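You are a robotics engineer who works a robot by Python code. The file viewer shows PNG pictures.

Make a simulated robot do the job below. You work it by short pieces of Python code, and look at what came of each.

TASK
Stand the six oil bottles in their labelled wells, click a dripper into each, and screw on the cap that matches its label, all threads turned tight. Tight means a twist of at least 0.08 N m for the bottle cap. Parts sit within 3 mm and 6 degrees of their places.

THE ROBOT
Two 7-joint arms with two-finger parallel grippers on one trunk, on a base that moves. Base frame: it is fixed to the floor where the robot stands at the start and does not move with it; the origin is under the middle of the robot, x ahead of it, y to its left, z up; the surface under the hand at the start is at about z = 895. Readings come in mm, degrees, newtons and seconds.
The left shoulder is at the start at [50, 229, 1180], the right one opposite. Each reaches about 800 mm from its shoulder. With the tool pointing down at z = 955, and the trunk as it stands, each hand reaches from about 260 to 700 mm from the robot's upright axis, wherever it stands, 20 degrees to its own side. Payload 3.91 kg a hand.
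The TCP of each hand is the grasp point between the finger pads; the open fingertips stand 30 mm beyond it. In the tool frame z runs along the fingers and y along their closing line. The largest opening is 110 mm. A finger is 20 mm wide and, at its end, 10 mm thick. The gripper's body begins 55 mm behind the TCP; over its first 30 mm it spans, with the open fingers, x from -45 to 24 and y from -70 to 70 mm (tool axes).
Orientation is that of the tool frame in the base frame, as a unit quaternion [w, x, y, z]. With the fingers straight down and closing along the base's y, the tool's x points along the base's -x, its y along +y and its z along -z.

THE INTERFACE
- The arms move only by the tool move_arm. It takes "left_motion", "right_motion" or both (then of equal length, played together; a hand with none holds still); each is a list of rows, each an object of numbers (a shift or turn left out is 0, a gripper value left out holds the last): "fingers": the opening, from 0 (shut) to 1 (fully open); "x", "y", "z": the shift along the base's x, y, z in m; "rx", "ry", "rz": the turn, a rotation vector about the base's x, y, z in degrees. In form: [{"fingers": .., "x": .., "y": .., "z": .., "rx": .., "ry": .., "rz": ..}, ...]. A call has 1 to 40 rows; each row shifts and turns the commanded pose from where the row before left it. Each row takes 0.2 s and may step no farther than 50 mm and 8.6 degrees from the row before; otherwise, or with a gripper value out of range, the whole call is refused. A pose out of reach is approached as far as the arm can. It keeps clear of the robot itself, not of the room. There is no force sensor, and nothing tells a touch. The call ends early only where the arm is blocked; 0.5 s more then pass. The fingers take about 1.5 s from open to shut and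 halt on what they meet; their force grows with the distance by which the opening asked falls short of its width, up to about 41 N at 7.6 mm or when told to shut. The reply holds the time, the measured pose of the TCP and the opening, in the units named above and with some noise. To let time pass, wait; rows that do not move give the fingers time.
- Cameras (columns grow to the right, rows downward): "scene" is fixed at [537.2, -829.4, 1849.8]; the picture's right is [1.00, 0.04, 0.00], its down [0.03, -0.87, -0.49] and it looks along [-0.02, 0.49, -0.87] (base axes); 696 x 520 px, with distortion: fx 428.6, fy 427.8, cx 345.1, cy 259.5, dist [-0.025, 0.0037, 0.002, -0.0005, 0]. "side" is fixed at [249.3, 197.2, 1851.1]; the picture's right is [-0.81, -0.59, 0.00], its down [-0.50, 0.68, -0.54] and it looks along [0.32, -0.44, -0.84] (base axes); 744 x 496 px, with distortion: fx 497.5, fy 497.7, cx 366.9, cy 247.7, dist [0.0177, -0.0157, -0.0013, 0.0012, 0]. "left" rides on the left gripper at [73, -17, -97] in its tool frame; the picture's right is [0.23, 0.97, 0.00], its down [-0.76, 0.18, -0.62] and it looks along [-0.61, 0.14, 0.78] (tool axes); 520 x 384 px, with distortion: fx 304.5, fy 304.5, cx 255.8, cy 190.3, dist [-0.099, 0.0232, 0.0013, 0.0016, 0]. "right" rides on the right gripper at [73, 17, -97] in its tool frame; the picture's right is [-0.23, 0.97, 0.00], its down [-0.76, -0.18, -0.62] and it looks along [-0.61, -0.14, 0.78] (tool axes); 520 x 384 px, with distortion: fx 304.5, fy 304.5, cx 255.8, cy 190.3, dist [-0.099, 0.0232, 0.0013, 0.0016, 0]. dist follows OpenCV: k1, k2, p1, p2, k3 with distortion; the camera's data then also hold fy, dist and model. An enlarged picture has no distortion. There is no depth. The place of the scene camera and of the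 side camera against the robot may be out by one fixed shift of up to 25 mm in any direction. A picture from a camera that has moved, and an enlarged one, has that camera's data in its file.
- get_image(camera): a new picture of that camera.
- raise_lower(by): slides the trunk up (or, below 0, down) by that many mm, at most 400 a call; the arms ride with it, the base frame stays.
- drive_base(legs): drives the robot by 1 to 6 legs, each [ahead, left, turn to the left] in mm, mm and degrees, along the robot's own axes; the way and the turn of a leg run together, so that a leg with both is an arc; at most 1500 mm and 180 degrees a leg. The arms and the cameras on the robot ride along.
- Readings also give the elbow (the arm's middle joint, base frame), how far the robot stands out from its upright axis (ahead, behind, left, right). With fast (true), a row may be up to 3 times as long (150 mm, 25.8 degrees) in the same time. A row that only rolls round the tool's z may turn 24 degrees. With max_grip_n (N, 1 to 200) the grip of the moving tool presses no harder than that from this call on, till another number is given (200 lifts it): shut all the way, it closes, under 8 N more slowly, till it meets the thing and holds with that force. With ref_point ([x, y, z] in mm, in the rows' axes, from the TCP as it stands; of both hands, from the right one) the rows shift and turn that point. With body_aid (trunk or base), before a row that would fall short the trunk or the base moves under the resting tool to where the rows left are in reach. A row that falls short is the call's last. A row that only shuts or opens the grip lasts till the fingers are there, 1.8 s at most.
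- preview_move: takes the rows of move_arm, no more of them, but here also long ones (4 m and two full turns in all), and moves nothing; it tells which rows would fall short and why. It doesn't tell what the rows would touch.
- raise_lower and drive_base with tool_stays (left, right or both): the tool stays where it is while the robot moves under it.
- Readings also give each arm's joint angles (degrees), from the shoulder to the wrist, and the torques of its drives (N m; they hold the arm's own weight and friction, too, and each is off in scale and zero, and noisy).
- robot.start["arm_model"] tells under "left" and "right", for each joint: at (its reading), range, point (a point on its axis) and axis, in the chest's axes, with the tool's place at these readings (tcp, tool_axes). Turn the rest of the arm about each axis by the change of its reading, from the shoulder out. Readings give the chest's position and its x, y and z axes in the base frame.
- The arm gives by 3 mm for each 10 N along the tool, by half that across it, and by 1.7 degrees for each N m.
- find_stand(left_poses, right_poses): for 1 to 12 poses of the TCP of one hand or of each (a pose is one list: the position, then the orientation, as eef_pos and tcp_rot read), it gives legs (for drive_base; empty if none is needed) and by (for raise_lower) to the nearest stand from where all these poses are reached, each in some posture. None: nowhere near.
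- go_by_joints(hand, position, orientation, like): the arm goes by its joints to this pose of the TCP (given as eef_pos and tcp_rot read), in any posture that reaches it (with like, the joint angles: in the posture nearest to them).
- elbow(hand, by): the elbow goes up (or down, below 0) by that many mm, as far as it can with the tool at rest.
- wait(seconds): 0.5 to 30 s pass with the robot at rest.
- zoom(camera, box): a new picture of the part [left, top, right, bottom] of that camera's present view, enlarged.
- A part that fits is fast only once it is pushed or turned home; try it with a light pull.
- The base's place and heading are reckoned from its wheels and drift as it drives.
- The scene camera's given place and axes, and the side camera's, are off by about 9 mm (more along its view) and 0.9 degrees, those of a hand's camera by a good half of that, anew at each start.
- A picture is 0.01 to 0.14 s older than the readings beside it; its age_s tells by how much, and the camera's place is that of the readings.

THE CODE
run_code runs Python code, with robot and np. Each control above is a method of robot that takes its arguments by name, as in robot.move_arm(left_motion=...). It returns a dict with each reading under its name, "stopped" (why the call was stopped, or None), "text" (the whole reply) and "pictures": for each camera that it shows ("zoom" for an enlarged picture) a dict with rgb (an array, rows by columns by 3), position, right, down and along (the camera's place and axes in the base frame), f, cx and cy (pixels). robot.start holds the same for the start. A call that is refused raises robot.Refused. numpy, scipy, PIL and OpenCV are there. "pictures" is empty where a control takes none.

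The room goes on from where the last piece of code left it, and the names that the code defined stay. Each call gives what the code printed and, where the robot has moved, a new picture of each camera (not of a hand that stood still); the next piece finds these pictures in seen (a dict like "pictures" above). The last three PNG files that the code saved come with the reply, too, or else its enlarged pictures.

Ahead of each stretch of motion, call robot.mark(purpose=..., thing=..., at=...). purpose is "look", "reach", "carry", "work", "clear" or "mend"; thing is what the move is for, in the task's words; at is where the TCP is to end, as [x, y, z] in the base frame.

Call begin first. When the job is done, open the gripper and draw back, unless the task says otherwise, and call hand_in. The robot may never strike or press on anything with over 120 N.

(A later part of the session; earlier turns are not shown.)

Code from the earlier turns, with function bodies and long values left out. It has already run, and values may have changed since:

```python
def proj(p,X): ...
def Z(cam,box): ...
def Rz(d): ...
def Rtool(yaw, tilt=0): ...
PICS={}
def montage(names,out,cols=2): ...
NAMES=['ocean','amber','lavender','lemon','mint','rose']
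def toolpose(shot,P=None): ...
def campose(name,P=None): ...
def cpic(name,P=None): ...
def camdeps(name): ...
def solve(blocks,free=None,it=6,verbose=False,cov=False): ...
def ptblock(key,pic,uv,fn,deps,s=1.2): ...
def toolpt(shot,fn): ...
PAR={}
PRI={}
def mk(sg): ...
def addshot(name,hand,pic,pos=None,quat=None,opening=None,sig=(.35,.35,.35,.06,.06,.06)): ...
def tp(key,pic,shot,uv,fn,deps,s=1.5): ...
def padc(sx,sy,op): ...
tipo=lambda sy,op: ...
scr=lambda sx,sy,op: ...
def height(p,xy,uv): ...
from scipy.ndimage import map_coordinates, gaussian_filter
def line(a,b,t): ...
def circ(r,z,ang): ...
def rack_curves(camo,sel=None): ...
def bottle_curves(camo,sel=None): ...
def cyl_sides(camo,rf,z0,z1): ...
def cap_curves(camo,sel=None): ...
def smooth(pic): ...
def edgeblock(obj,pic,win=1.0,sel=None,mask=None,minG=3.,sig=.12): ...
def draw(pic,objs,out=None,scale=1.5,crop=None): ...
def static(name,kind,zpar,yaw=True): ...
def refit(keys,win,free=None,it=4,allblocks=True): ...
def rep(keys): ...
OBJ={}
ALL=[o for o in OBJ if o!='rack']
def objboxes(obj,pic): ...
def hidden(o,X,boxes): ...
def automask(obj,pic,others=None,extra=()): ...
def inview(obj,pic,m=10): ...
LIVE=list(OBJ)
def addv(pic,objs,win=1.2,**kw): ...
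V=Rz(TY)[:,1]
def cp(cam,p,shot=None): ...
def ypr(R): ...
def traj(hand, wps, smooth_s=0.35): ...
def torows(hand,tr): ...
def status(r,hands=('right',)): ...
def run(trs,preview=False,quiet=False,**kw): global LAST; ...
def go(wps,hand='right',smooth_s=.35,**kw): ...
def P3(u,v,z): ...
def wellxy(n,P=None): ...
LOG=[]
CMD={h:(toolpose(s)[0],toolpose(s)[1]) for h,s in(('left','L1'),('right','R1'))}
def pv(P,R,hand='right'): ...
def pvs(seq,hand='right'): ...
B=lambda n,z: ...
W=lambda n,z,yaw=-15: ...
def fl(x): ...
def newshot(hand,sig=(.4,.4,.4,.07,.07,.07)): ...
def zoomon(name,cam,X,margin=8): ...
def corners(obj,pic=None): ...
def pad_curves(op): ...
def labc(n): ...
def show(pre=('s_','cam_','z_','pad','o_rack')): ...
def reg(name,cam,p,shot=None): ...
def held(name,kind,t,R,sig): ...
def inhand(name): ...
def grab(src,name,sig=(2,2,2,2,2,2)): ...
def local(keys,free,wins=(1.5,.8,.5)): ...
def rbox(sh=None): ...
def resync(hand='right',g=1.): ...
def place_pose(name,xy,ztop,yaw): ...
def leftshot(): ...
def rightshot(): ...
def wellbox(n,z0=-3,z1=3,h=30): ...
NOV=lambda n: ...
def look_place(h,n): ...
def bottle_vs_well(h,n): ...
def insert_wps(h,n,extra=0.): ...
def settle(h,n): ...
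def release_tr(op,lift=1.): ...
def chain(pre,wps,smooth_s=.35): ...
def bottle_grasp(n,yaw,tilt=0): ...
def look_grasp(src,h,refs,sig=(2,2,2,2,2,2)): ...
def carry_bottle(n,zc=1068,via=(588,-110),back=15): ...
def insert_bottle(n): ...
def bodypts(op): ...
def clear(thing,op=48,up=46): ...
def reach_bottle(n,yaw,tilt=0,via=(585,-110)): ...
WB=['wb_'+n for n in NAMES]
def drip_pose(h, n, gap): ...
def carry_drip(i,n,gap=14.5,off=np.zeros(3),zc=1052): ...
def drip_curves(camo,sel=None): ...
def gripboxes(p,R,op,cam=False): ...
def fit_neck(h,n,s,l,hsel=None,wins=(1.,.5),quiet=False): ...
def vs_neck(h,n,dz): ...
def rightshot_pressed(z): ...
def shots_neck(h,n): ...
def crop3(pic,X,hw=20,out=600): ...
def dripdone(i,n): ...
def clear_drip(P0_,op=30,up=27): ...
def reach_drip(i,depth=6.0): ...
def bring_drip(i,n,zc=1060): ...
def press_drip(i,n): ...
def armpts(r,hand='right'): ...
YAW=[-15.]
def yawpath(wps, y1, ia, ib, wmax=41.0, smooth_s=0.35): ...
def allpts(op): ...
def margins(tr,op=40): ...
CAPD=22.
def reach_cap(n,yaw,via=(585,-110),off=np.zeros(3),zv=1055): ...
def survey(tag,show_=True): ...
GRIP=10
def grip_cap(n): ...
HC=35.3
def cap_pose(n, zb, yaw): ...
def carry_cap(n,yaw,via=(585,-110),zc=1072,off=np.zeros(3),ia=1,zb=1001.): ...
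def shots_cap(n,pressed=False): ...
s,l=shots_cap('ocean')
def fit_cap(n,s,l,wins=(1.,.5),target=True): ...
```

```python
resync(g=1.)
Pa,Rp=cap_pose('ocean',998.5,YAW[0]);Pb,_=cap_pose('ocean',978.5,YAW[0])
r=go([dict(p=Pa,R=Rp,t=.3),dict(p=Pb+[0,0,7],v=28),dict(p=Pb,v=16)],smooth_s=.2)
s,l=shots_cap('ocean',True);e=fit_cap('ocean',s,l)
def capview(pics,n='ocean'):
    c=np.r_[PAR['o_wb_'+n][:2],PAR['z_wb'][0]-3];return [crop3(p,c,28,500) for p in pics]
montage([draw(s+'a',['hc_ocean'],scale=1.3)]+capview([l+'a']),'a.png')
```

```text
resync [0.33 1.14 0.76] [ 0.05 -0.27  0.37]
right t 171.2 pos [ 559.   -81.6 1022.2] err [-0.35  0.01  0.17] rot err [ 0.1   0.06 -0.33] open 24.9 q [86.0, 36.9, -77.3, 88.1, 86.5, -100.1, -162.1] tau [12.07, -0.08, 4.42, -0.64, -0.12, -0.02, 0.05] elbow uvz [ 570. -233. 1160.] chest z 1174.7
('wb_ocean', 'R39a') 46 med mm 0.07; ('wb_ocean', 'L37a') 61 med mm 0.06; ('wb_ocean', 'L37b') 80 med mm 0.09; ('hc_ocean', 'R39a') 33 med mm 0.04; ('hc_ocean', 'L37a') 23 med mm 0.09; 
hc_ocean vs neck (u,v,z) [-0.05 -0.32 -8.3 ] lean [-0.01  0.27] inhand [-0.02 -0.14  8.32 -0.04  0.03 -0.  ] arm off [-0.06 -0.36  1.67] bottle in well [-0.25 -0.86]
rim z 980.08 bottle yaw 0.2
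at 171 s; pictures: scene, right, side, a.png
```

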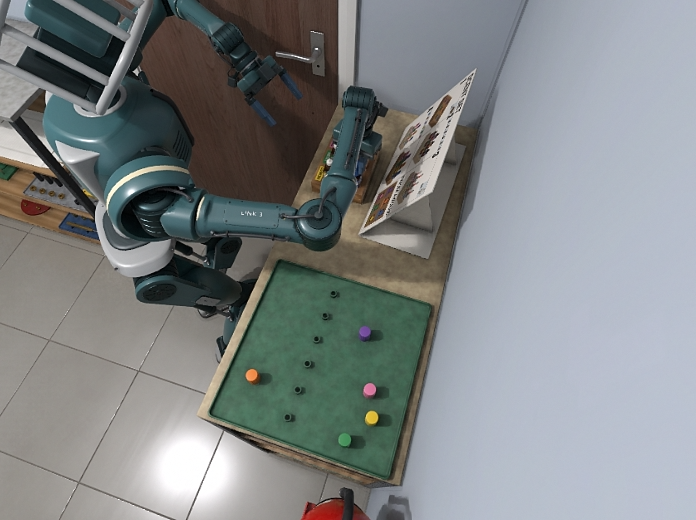

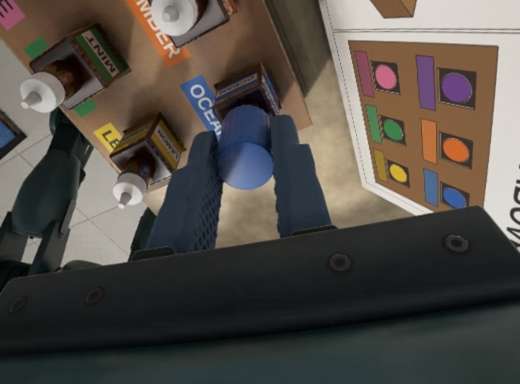

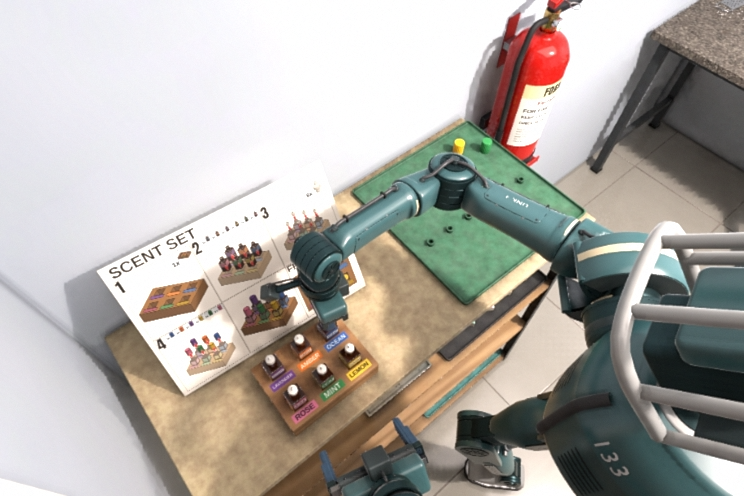

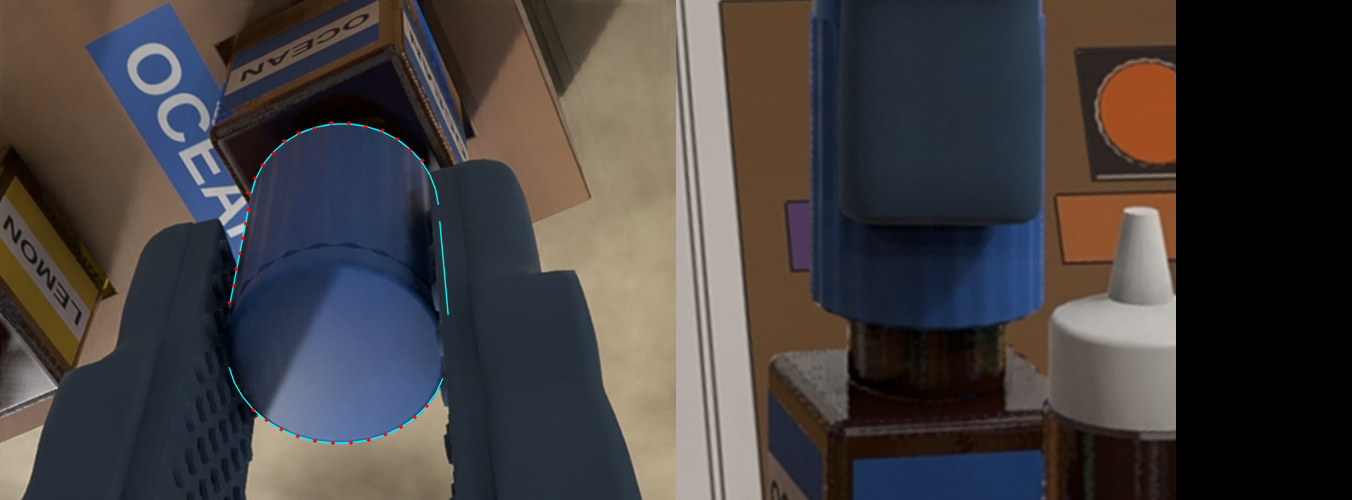

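```python
def turn(deg,dz=0.,step=20.,ramp=True,quiet=False):
    p,R=CMD['right'];n=int(np.ceil(abs(deg)/step))
    w=np.ones(n)
    if ramp and n>=3: w=np.r_[.6,np.ones(n-1),.5]
    a=np.cumsum(w)/w.sum();y0=YAW[0]
    tr=[(p+[0,0,dz*x],Rtool(y0-deg*x),None) for x in a]
    r=run({'right':tr},quiet=quiet);YAW[0]=y0-deg;return r
robot.mark(purpose='work',thing='ocean bottle cap, screwed on',at=[float(x) for x in CMD['right'][0]-[0,0,3]])
try: r=turn(120,-.8)
except robot.Refused as ex:
    print('refused',ex);r=turn(120,0)
s,l=shots_cap('ocean',True);e=fit_cap('ocean',s,l)
montage([draw(s+'a',['hc_ocean'],scale=1.3)]+capview([l+'a']),'a.png')
```

```text
right t 173.0 pos [ 558.5  -80.3 1023.1] err [-0.85  1.31  1.87] rot err [ 0.19 -0.37 -0.13] open 24.9 q [85.9, 36.9, -76.8, 88.5, 86.1, -100.5, -42.0] tau [11.06, 0.22, 4.62, -0.19, -0.19, -0.11, 0.09] elbow uvz [ 571. -230. 1158.] chest z 1173.1
('wb_ocean', 'R40a') 51 med mm 0.01; ('wb_ocean', 'L38a') 61 med mm 0.05; ('wb_ocean', 'L38b') 81 med mm 0.07; ('hc_ocean', 'R40a') 33 med mm 0.05; ('hc_ocean', 'L38a') 28 med mm 0.14; 
hc_ocean vs neck (u,v,z) [ 0.02 -0.05 -9.12] lean [-0.12 -0.07] inhand [ 0.15 -0.04  8.1   0.03  0.26 -0.  ] arm off [-0.72 -0.01  1.42] bottle in well [-0.63 -0.83]
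rim z 979.26 bottle yaw -0.2
at 173 s; pictures: scene, right, side, a.png
```

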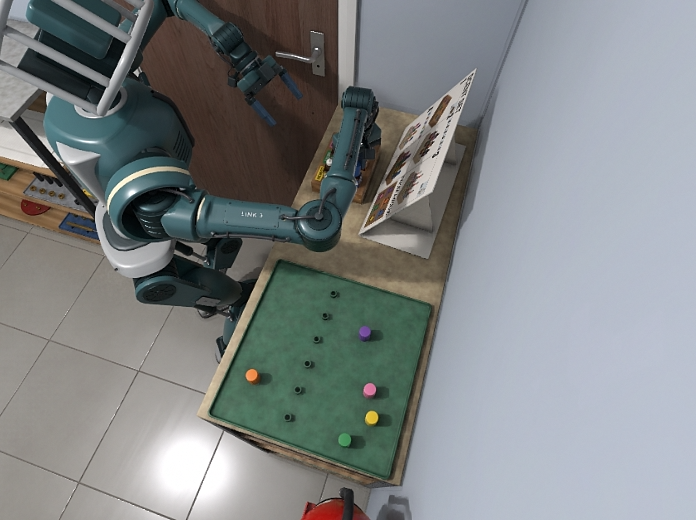

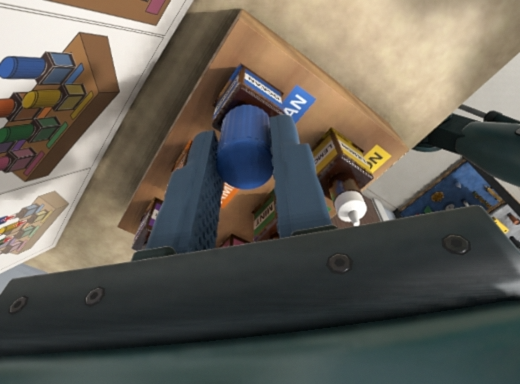

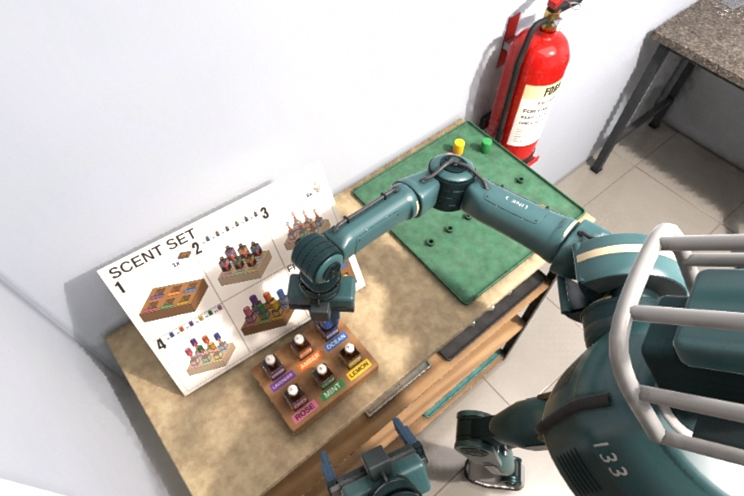

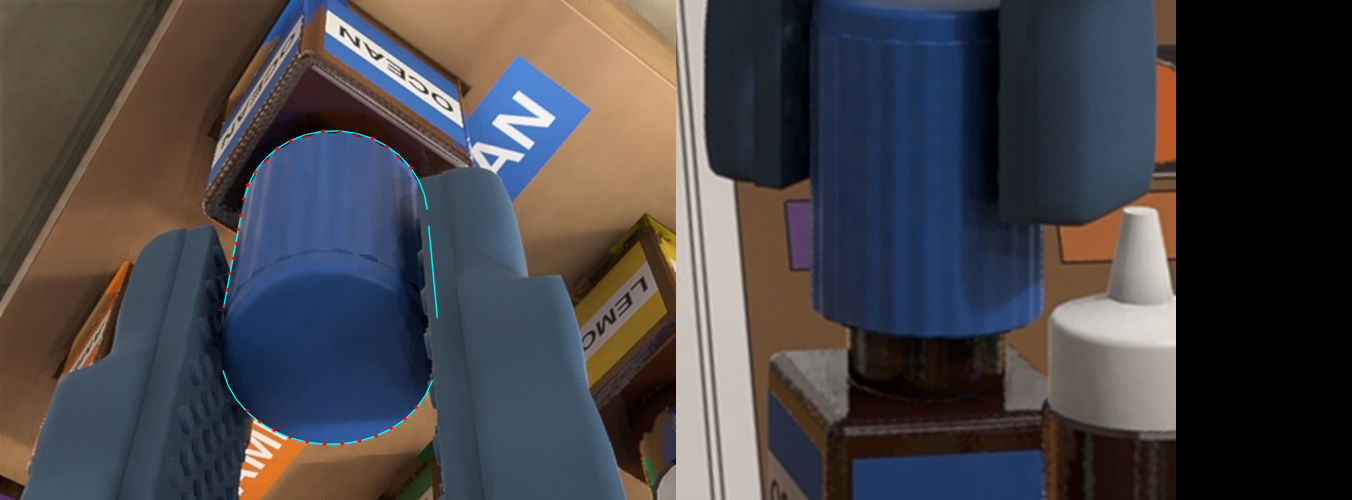

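```python
r=turn(140,-.8)
s,l=shots_cap('ocean',True);e=fit_cap('ocean',s,l)
montage([draw(s+'a',['hc_ocean'],scale=1.3)]+capview([l+'a']),'a.png')
```

```text
right t 175.0 pos [ 557.2  -81.6 1020.8] err [-2.15  0.01  0.37] rot err [-0.13 -0.1  -0.49] open 24.9 q [82.9, 36.3, -73.3, 88.2, 83.7, -102.4, 98.0] tau [11.56, 1.71, 4.15, -0.01, -0.14, -0.41, 0.11] elbow uvz [ 570. -231. 1152.] chest z 1176.9
('wb_ocean', 'R41a') 39 med mm 0.06; ('wb_ocean', 'L39a') 66 med mm 0.04; ('wb_ocean', 'L39b') 81 med mm 0.09; ('hc_ocean', 'R41a') 33 med mm 0.04; ('hc_ocean', 'L39a') 25 med mm 0.06; 
hc_ocean vs neck (u,v,z) [  0.11  -0.1  -10.22] lean [-0.72  0.16] inhand [ 0.27 -0.    8.13  0.21 -0.25  0.  ] arm off [-0.09 -0.06  1.15] bottle in well [-0.17 -0.77]
rim z 978.15 bottle yaw -0.0
at 175 s; pictures: scene, right, side, a.png
```

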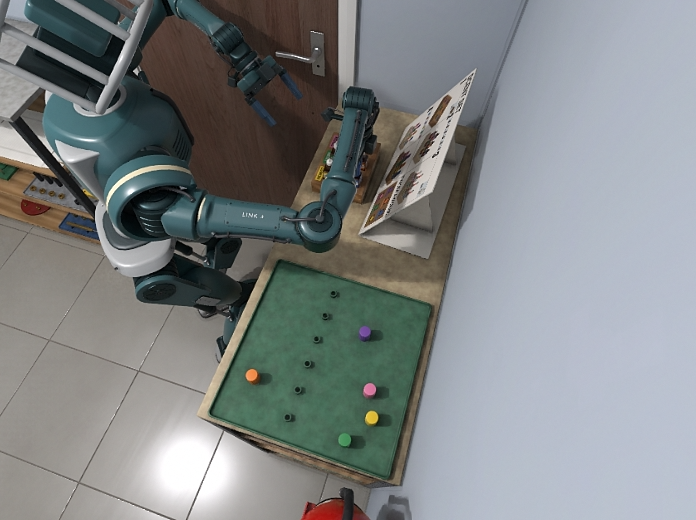

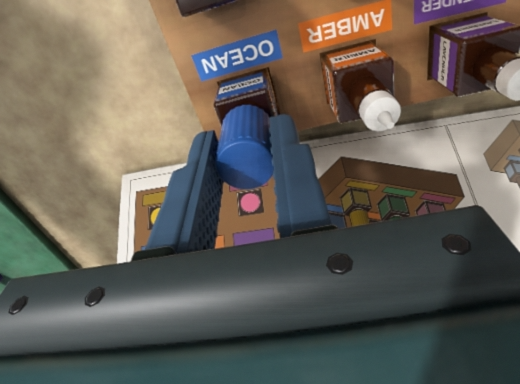

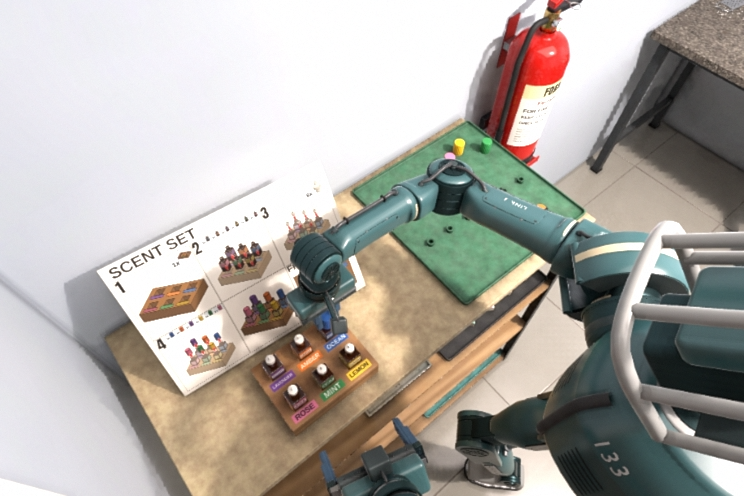

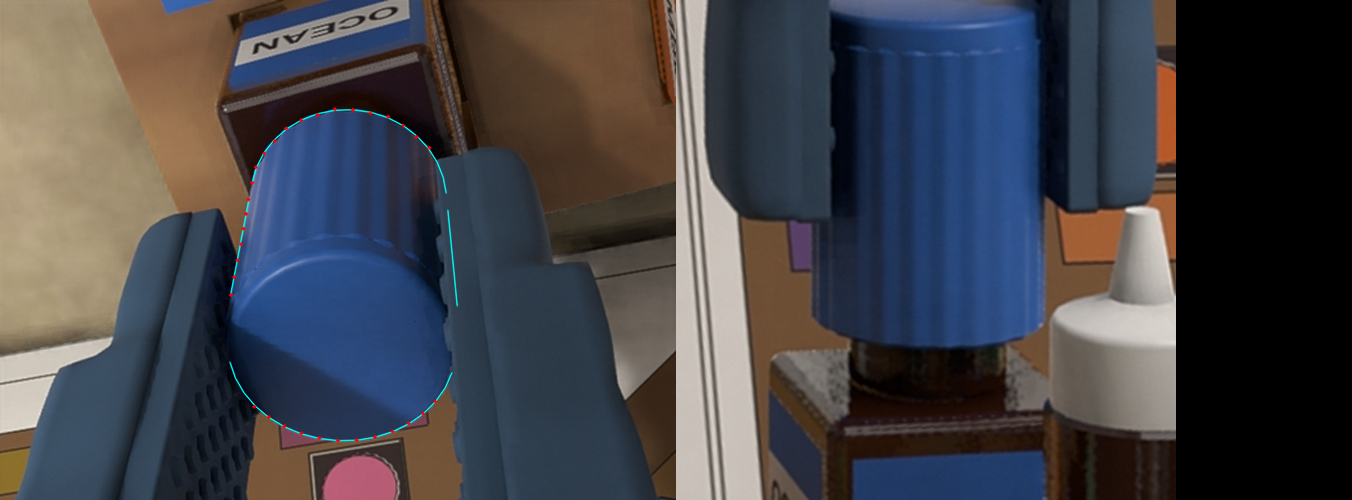

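```python
r=turn(70,-.5)
s,l=shots_cap('ocean',True);e=fit_cap('ocean',s,l)
montage([draw(s+'a',['hc_ocean'],scale=1.3)]+capview([l+'a']),'a.png')
```

```text
right t 176.3 pos [ 559.4  -81.7 1020.6] err [ 0.05 -0.09  0.67] rot err [ 0.16  0.17 -0.41] open 24.9 q [81.2, 36.0, -70.8, 88.2, 82.4, -103.6, 167.7] tau [11.36, 1.06, 4.58, 0.34, -0.26, -0.12, 0.08] elbow uvz [ 565. -230. 1142.] chest z 1176.4
('wb_ocean', 'R42a') 28 med mm 0.04; ('wb_ocean', 'L40a') 66 med mm 0.06; ('wb_ocean', 'L40b') 79 med mm 0.09; ('hc_ocean', 'R42a') 34 med mm 0.05; ('hc_ocean', 'L40a') 25 med mm 0.11; 
hc_ocean vs neck (u,v,z) [  0.01  -0.26 -10.94] lean [0.03 0.54] inhand [ 0.29 -0.02  8.05  0.25 -0.22  0.  ] arm off [ 0.15 -0.36  0.85] bottle in well [-0.09 -0.79]
rim z 977.44 bottle yaw -0.1
at 176 s; pictures: scene, right, side, a.png
```

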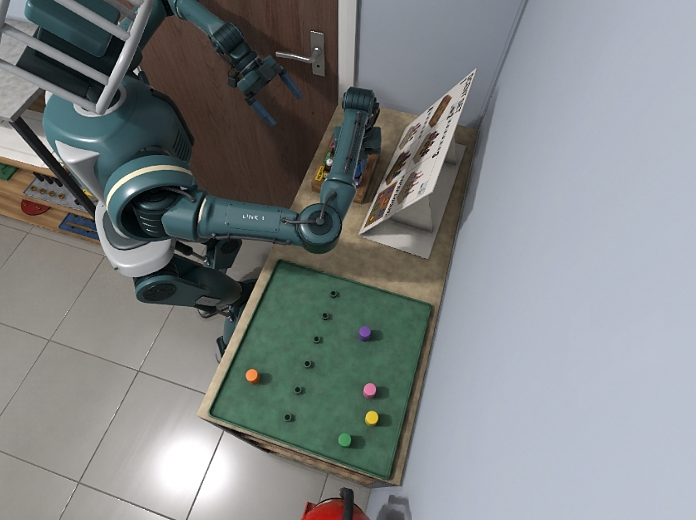

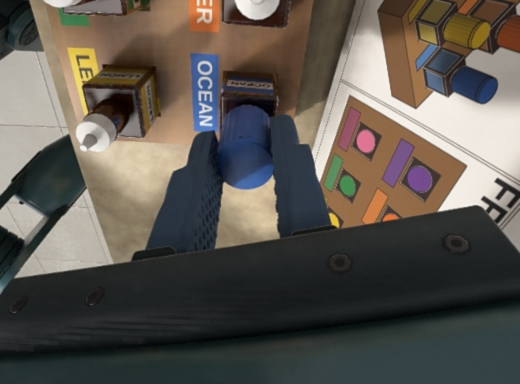

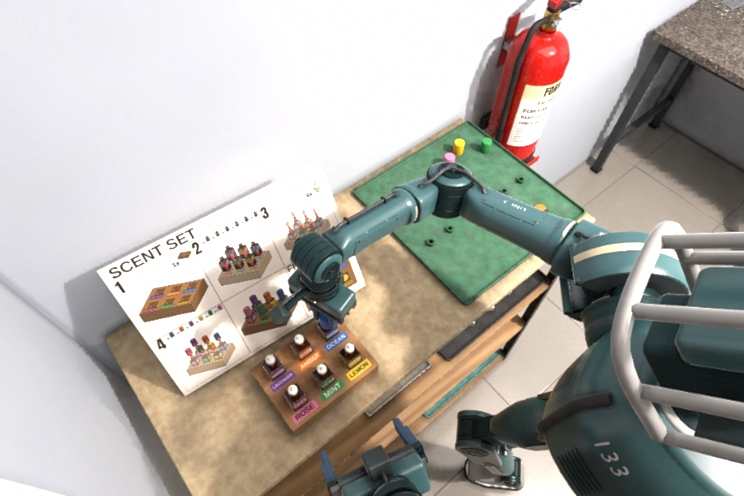

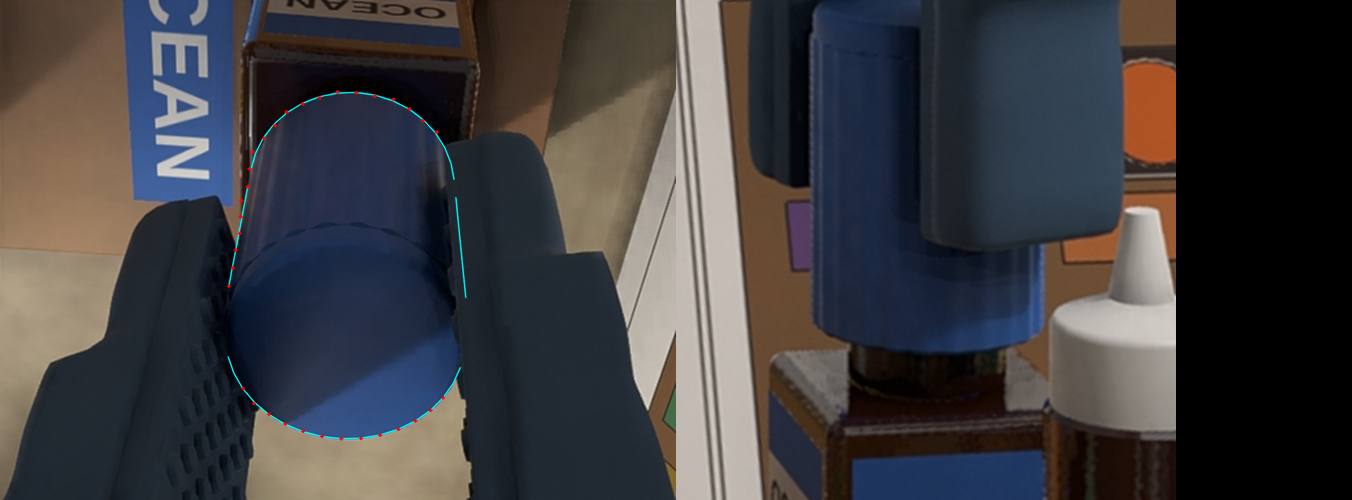

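```python
def rewind(deg):
    p,R=CMD['right'];n=int(np.ceil(deg/23.5));w=np.ones(n);a=np.cumsum(w)/w.sum();y0=YAW[0]
    tr=[(p,R,33)]+[(p,Rtool(y0+deg*x),33) for x in a];tr.append((p,Rtool(y0+deg),0))
    r=run({'right':tr},max_grip_n=GRIP);YAW[0]=y0+deg
def rim_z(n):
    # height of the cap's lower rim and the bottle's turn, from the left camera alone
    l=leftshot();c=np.r_[PAR['o_wb_'+n][:2],PAR['z_wb'][0]];zoomon(l+'a','left',[c+[0,0,25],c-[0,0,45]],3);return l
rewind(330)
PAR['h_hc_ocean'][:]=[0,0,7.2,0,0,0];PRI['h_hc_ocean']=(PAR['h_hc_ocean'].copy(),np.array([.6,.25,.8,.5,.5,.01]))
s,l=shots_cap('ocean',True);e=fit_cap('ocean',s,l)
tot=330;ims=[];zprev=e[2]
for k in range(2):
    r=turn(60,-.5,quiet=True);tot+=60
    s,l=shots_cap('ocean',True);print('turned',tot,'tau7',r['right_joint torques'][6],'q7',r['right_joint angles'][6]);e=fit_cap('ocean',s,l);ims+=capview([l+'a'])
    if r['right_joint torques'][6]>.18 or r['right_joint torques'][6]<0 or abs(PAR['o_wb_ocean'][2]-PAR['o_rack'][2])>1.5: break
montage(ims,'a.png',3)
```

```text
right t 181.1 pos [ 559.3  -82.1 1020.4] err [-0.05 -0.49  0.47] rot err [ 0.29  0.18 -0.23] open 24.1 q [85.7, 37.1, -77.8, 88.2, 86.6, -99.3, -162.3] tau [13.01, 0.22, 5.32, -0.19, -0.17, 0.05, 0.07] elbow uvz [ 570. -233. 1162.] chest z 1176.6
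('wb_ocean', 'R43a') 45 med mm 0.06; ('wb_ocean', 'L41a') 64 med mm 0.07; ('wb_ocean', 'L41b') 80 med mm 0.08; ('hc_ocean', 'R43a') 33 med mm 0.05; ('hc_ocean', 'L41a') 23 med mm 0.07; 
hc_ocean vs neck (u,v,z) [ -0.13  -0.25 -10.96] lean [0.14 0.16] inhand [ 0.08 -0.1   7.63 -0.08  0.08 -0.  ] arm off [ 0.11 -0.41  0.41] bottle in well [-0.06 -0.77]
rim z 977.41 bottle yaw -0.2
turned 390 tau7 0.12 q7 -101.9
('wb_ocean', 'R44a') 28 med mm 0.04; ('wb_ocean', 'L42a') 65 med mm 0.09; ('wb_ocean', 'L42b') 79 med mm 0.1; ('hc_ocean', 'R44a') 31 med mm 0.04; ('hc_ocean', 'L42a') 27 med mm 0.09; 
hc_ocean vs neck (u,v,z) [ -0.08  -0.11 -11.27] lean [ 0.04 -0.14] inhand [ 0.35 -0.08  7.2   0.02  0.26 -0.  ] arm off [-0.11  0.03  0.17] bottle in well [ 0.07 -0.26]
rim z 977.11 bottle yaw -2.6
at 182 s; pictures: scene, right, side, a.png
```

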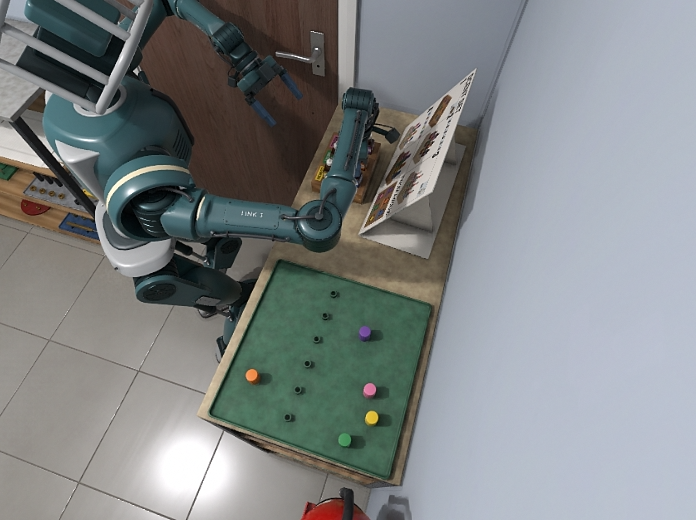

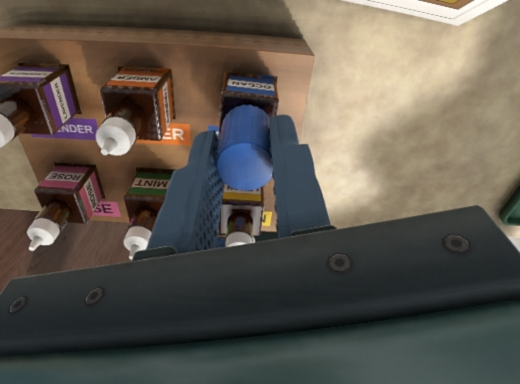

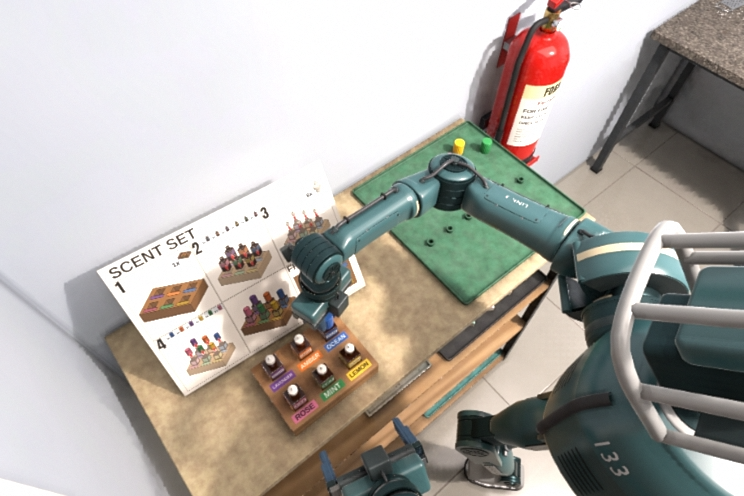

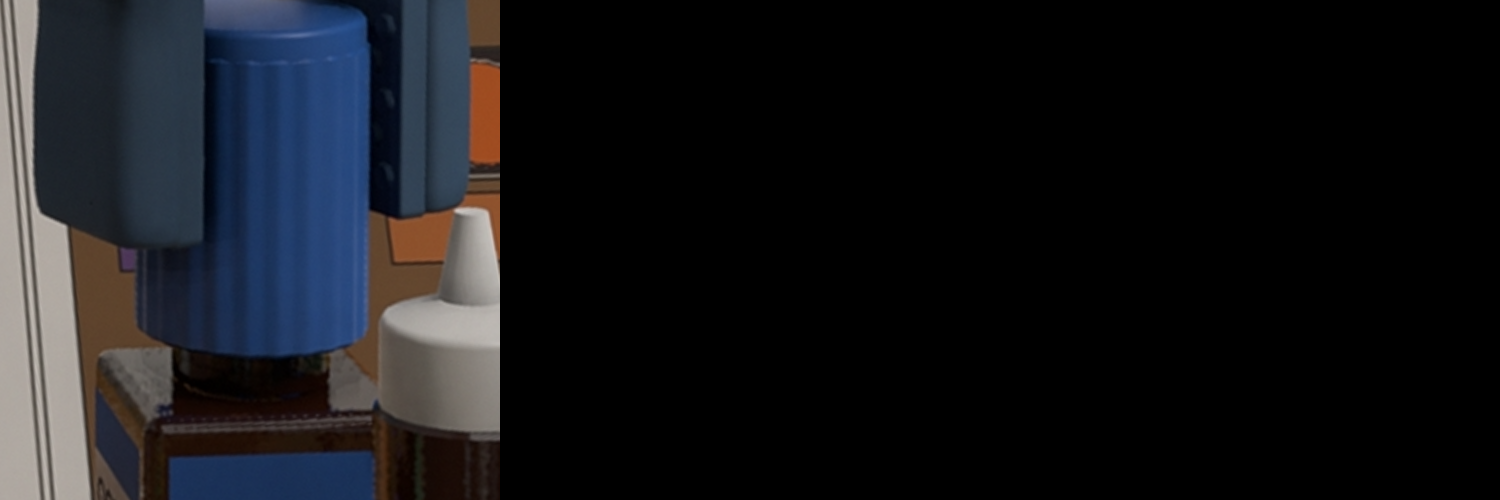

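```python
def taus(k=5):
    global LAST
    T=[]
    for i in range(k):
        r=robot.wait(seconds=.5);r.pop('pictures',None);LAST=r;T.append(r['right_joint torques'][6])
    print('tau7',T,'mean-zero',round(np.mean(T)-.098,3),'open',r['right_opening'],'q7',r['right_joint angles'][6]);return np.mean(T)-.098
taus(5)
def ribs(pic,n):
    # unrolled view of the band of rib ends just under the cap's top, by angle in the cap's assumed frame
    p=cpic(pic);t,R=OBJ['hc_'+n]['pose'](PAR,pic);camo=R.T@(p['position']-t);a=np.radians(np.arange(-50,50,.25))+np.pi+np.radians(-13)
    zz=np.arange(0,-30,-.1);A,Zz=np.meshgrid(a,zz);X=np.c_[12.8*np.cos(A.ravel()),12.8*np.sin(A.ravel()),Zz.ravel()]@R.T+t;uv=proj(p,X)
    im=np.stack([map_coordinates(p['rgb'][...,c].astype(float),[uv[:,1],uv[:,0]],order=1).reshape(A.shape) for c in range(3)],-1)
    g=im.sum(-1)[60:200].mean(0);g=g/gaussian_filter(g,30)-1
    return np.clip(im*200/im.mean((0,1)).max(),0,255).astype(np.uint8),g,np.degrees(a)
ims=[]
for pic in ['R39a','R40a','R41a','R42a','R43a','R44a']:
    im,g,a=ribs(pic,'ocean');ims.append(im);F=[(np.abs((g*np.hanning(len(g))*np.exp(1j*np.radians(a)*k)).sum()),k) for k in range(16,40)];k=max(F)[1]
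    print(pic,k,round(np.degrees(np.angle((g*np.hanning(len(g))*np.exp(1j*np.radians(a)*24)).sum()))/24,1))
montage(ims,'a.png',3)
```

```text
tau7 [0.05, 0.11, 0.09, 0.12, 0.09] mean-zero -0.006 open 24.1 q7 -102.1
R39a 18 -6.4
R40a 28 6.6
R41a 24 -2.1
R42a 23 -3.3
R43a 19 -3.1
R44a 23 -3.3
at 185 s; pictures: scene, side, a.png
```

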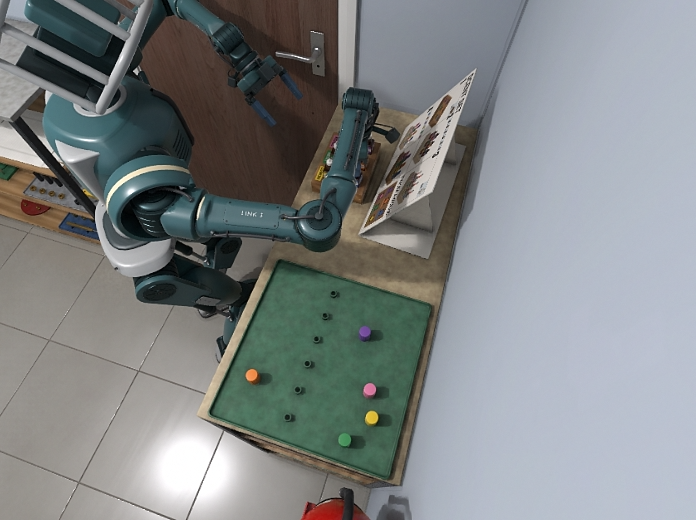

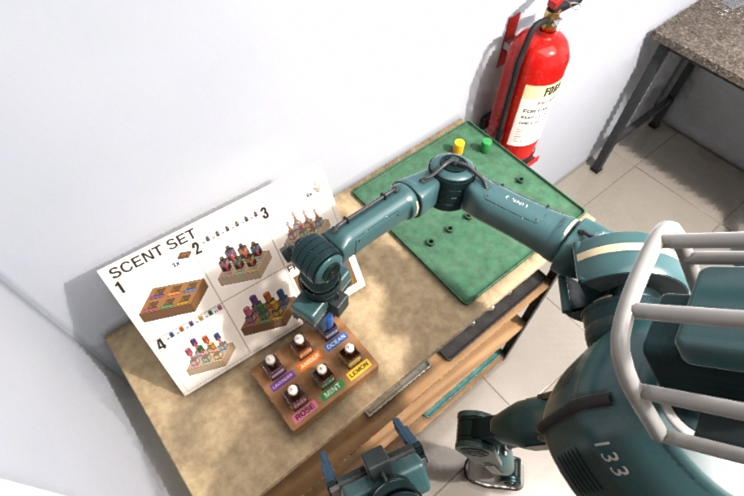

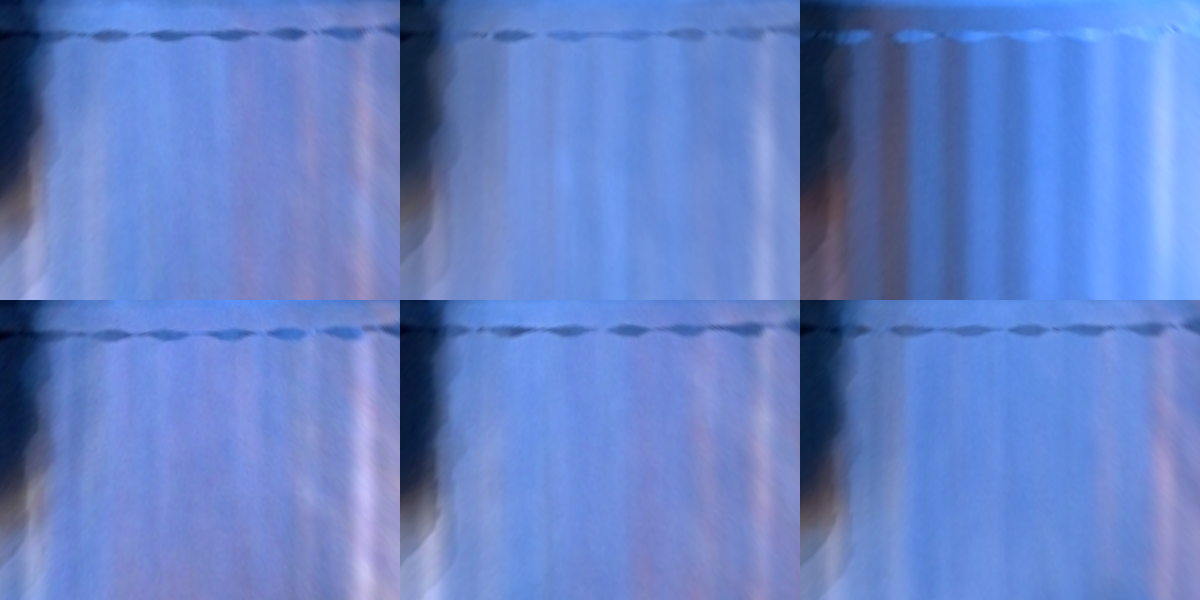

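```python
def ribphase(pic,n):
    im,g,a=ribs(pic,n);I=im.astype(float).sum(-1);band=I[18:52];ref=np.linspace(I[10:16].mean(0),I[54:62].mean(0),len(band))
    d=np.abs(band-np.median(band,0)).sum(0);d=d/gaussian_filter(d,35)-1;d[:70]=0;w=np.hanning(len(d))
    F=(d*w*np.exp(1j*np.radians(a)*24)).sum();return round(np.degrees(np.angle(F))/24,1),round(abs(F)/w.sum(),2),im
for pic in ['R39a','R40a','R41a','R42a','R43a','R44a']: print(pic,ribphase(pic,'ocean')[:2])
r=turn(22,-.15,step=11,quiet=True);tot+=22
print('turned',tot,'tau',r['right_joint torques'],'q7',r['right_joint angles'][6],r['right_opening'])
s,l=shots_cap('ocean',True);e=fit_cap('ocean',s,l);ph=ribphase(s+'a','ocean');print(ph[:2])
montage([ribs('R44a','ocean')[0],ph[2]]+capview([l+'a']),'a.png',3)
```

```text
R39a (np.float64(-5.7), np.float64(0.3))
R40a (np.float64(-5.5), np.float64(0.25))
R41a (np.float64(-6.0), np.float64(0.17))
R42a (np.float64(-5.7), np.float64(0.26))
R43a (np.float64(-5.7), np.float64(0.31))
R44a (np.float64(-5.6), np.float64(0.3))
turned 412 tau [12.79, 0.94, 5.5, -0.1, -0.32, 0.12, 0.15] q7 -80.2 24.1
('wb_ocean', 'R45a') 42 med mm 0.04; ('wb_ocean', 'L43a') 64 med mm 0.05; ('wb_ocean', 'L43b') 80 med mm 0.13; ('hc_ocean', 'R45a') 26 med mm 0.06; ('hc_ocean', 'L43a') 23 med mm 0.17; 
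hc_ocean vs neck (u,v,z) [  0.04  -0.22 -11.41] lean [ 0.15 -0.27] inhand [ 0.05 -0.03  7.44  0.12  0.32 -0.  ] arm off [ 0.12 -0.6   0.42] bottle in well [ 0.   -0.75]
rim z 976.96 bottle yaw -0.7
(np.float64(-4.9), np.float64(0.27))
at 186 s; pictures: scene, right, side, a.png
```

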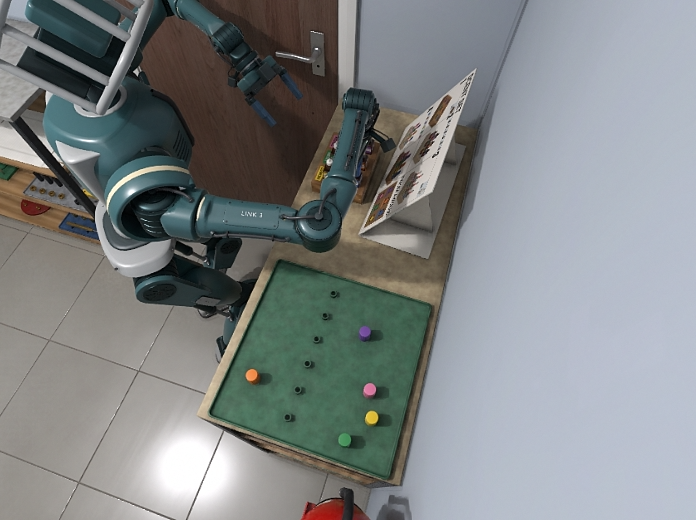

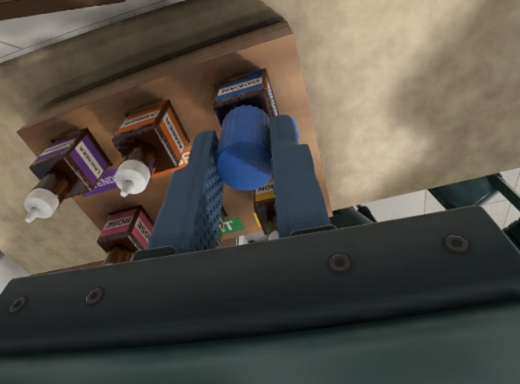

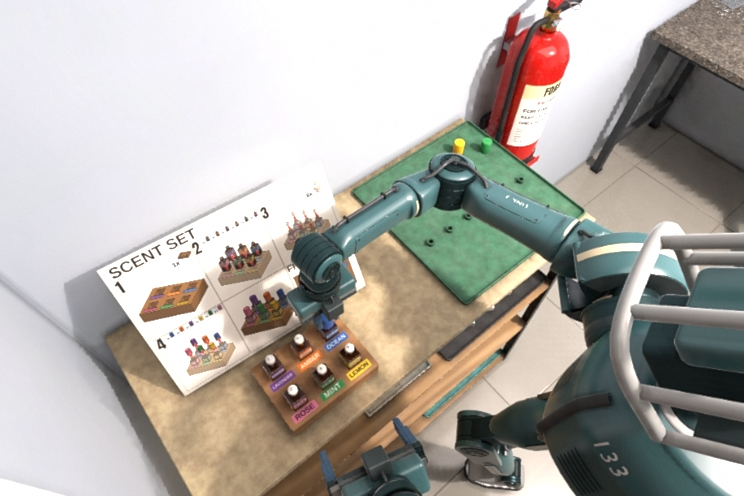

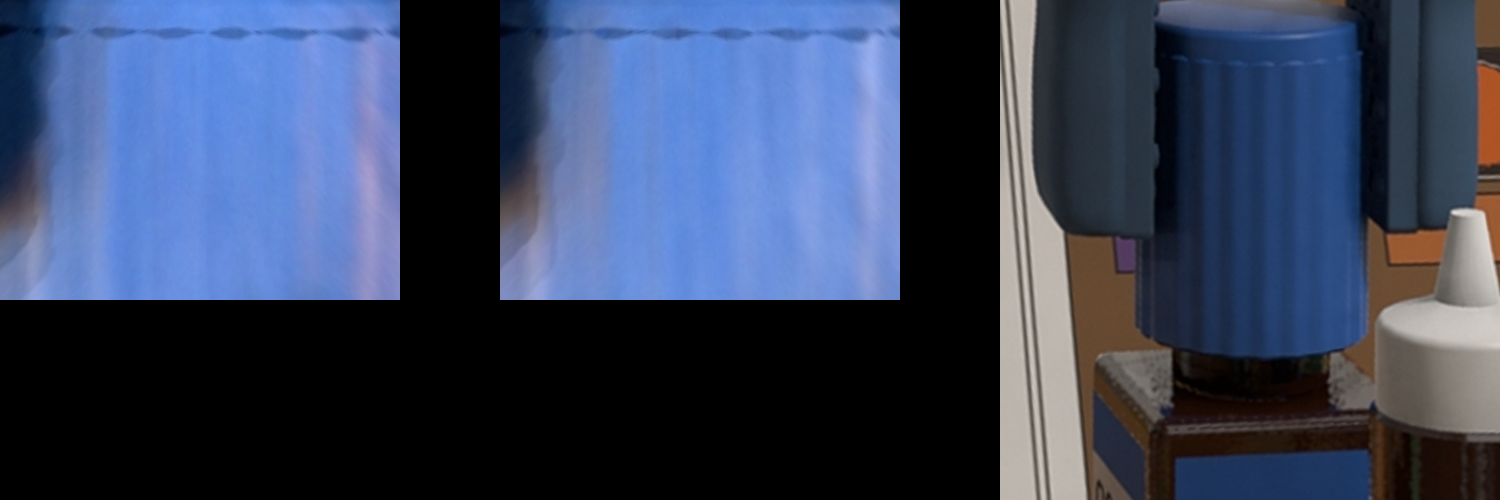

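```python
ims=[];ph0=ph[0]
for k in range(4):
    r=turn(52,-.4,step=18,quiet=True);tot+=52
    print('turned',tot,'tau7',r['right_joint torques'][6],'q7',r['right_joint angles'][6],r['right_opening'])
    s,l=shots_cap('ocean',True);e=fit_cap('ocean',s,l);ph=ribphase(s+'a','ocean');print(ph[:2]);ims+=capview([l+'a'])
    dph=(ph[0]-ph0+7.5)%15-7.5
    if abs(r['right_joint torques'][6]-.098)>.085 or abs(dph)>1.8: break
montage(ims,'a.png',4)
```

```text
turned 464 tau7 0.13 q7 -27.9 24.1
('wb_ocean', 'R46a') 45 med mm 0.07; ('wb_ocean', 'L44a') 70 med mm 0.09; ('wb_ocean', 'L44b') 78 med mm 0.13; ('hc_ocean', 'R46a') 31 med mm 0.05; ('hc_ocean', 'L44a') 26 med mm 0.14; 
hc_ocean vs neck (u,v,z) [  0.13  -0.34 -11.89] lean [-0.11 -0.29] inhand [ 0.1  -0.08  7.57  0.07  0.15 -0.  ] arm off [-0.08 -0.14  0.48] bottle in well [-0.12 -0.32]
rim z 976.49 bottle yaw -3.0
(np.float64(-5.0), np.float64(0.04))
turned 516 tau7 0.12 q7 23.8 24.1
('wb_ocean', 'R47a') 47 med mm 0.11; ('wb_ocean', 'L45a') 66 med mm 0.11; ('wb_ocean', 'L45b') 81 med mm 0.14; ('hc_ocean', 'R47a') 33 med mm 0.06; ('hc_ocean', 'L45a') 30 med mm 0.07; 
hc_ocean vs neck (u,v,z) [ -0.16  -0.39 -12.27] lean [-0.32 -0.64] inhand [ 0.16  0.04  7.45  0.13 -0.31  0.  ] arm off [-0.41 -0.33  0.37] bottle in well [-0.18 -0.45]
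rim z 976.11 bottle yaw -2.8
(np.float64(-5.8), np.float64(0.23))
turned 568 tau7 0.13 q7 75.4 25.0
('wb_ocean', 'R48a') 36 med mm 0.07; ('wb_ocean', 'L46a') 68 med mm 0.04; ('wb_ocean', 'L46b') 84 med mm 0.11; ('hc_ocean', 'R48a') 32 med mm 0.05; ('hc_ocean', 'L46a') 28 med mm 0.04; 
hc_ocean vs neck (u,v,z) [  0.17  -0.16 -12.64] lean [-0.5  -0.17] inhand [-0.76  0.01  7.42  0.28 -0.15  0.  ] arm off [-0.46  0.39  0.37] bottle in well [0.13 0.12]
rim z 975.74 bottle yaw -3.2
(np.float64(4.6), np.float64(0.29))
at 189 s; pictures: scene, right, side, a.png
```

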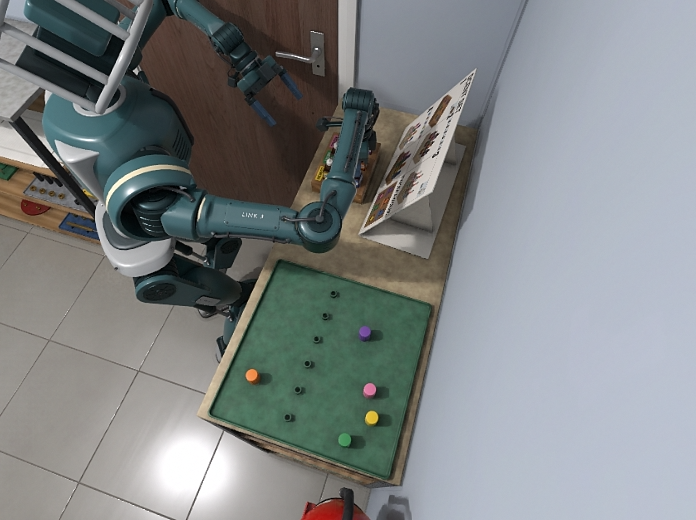

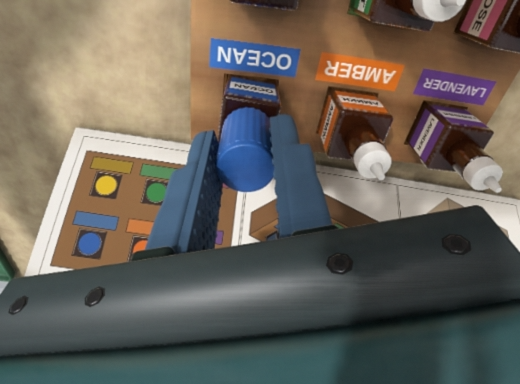

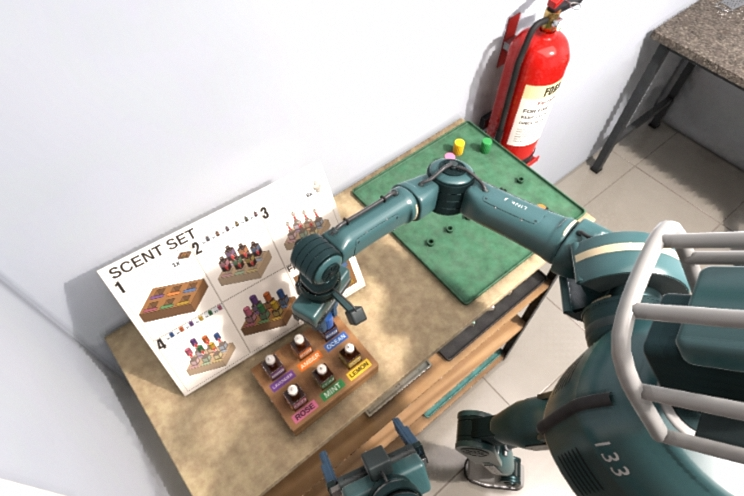

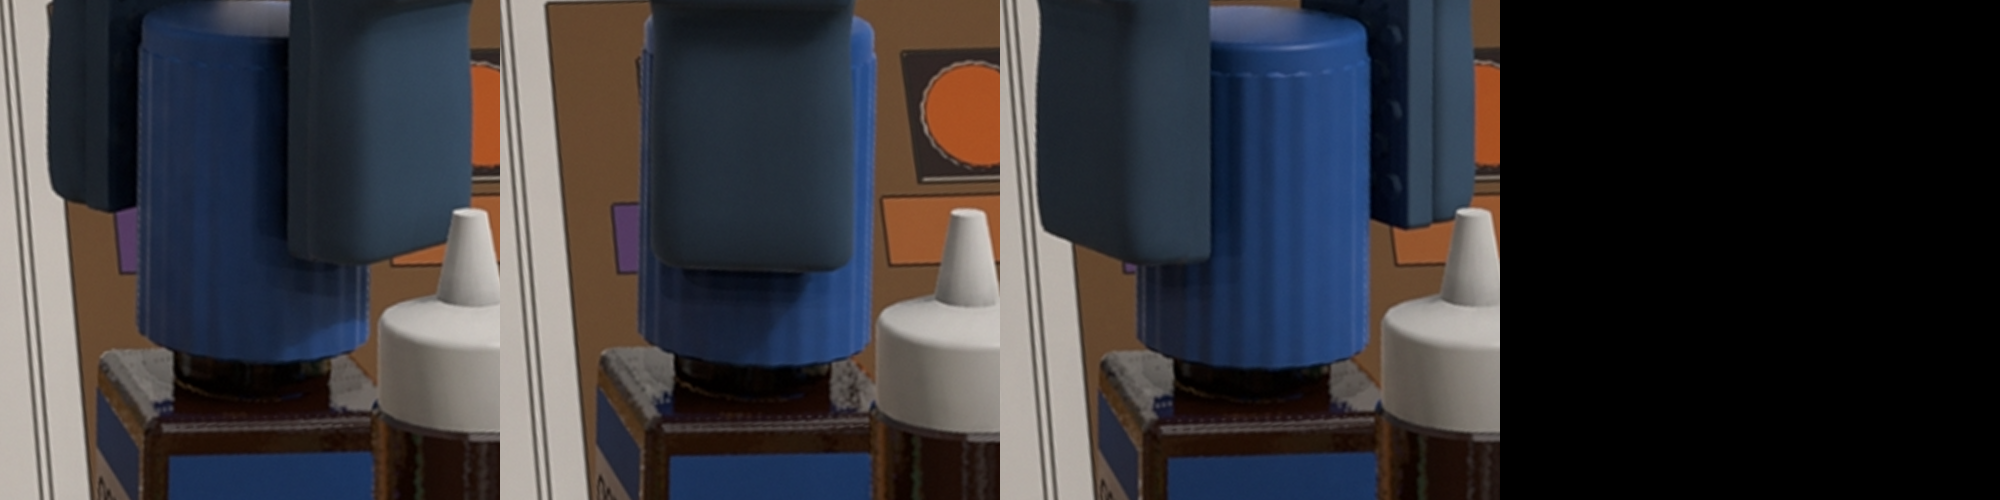

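```python
taus(4)
print([ (r['time_s'],r['right_joint torques'][6]) for r in LOG[-12:]])
X=corners('rack')[1::2];zoomon('sd_t','side',X,3);zoomon('sc_t','scene',X,3)
montage([draw('sd_t',['rack'],scale=1),draw('sc_t',['rack'],scale=1)],'a.png')
```

```text
tau7 [0.15, 0.19, 0.19, 0.16] mean-zero 0.075 open 24.8 q7 75.3
[(161.8, 0.15), (169.3, 0.12), (171.2, 0.05), (173.0, 0.09), (175.0, 0.11), (176.3, 0.08), (181.1, 0.07), (182.3, 0.12), (186.0, 0.15), (187.1, 0.13), (188.2, 0.12), (189.4, 0.13)]
at 191 s; pictures: scene, side, a.png
```

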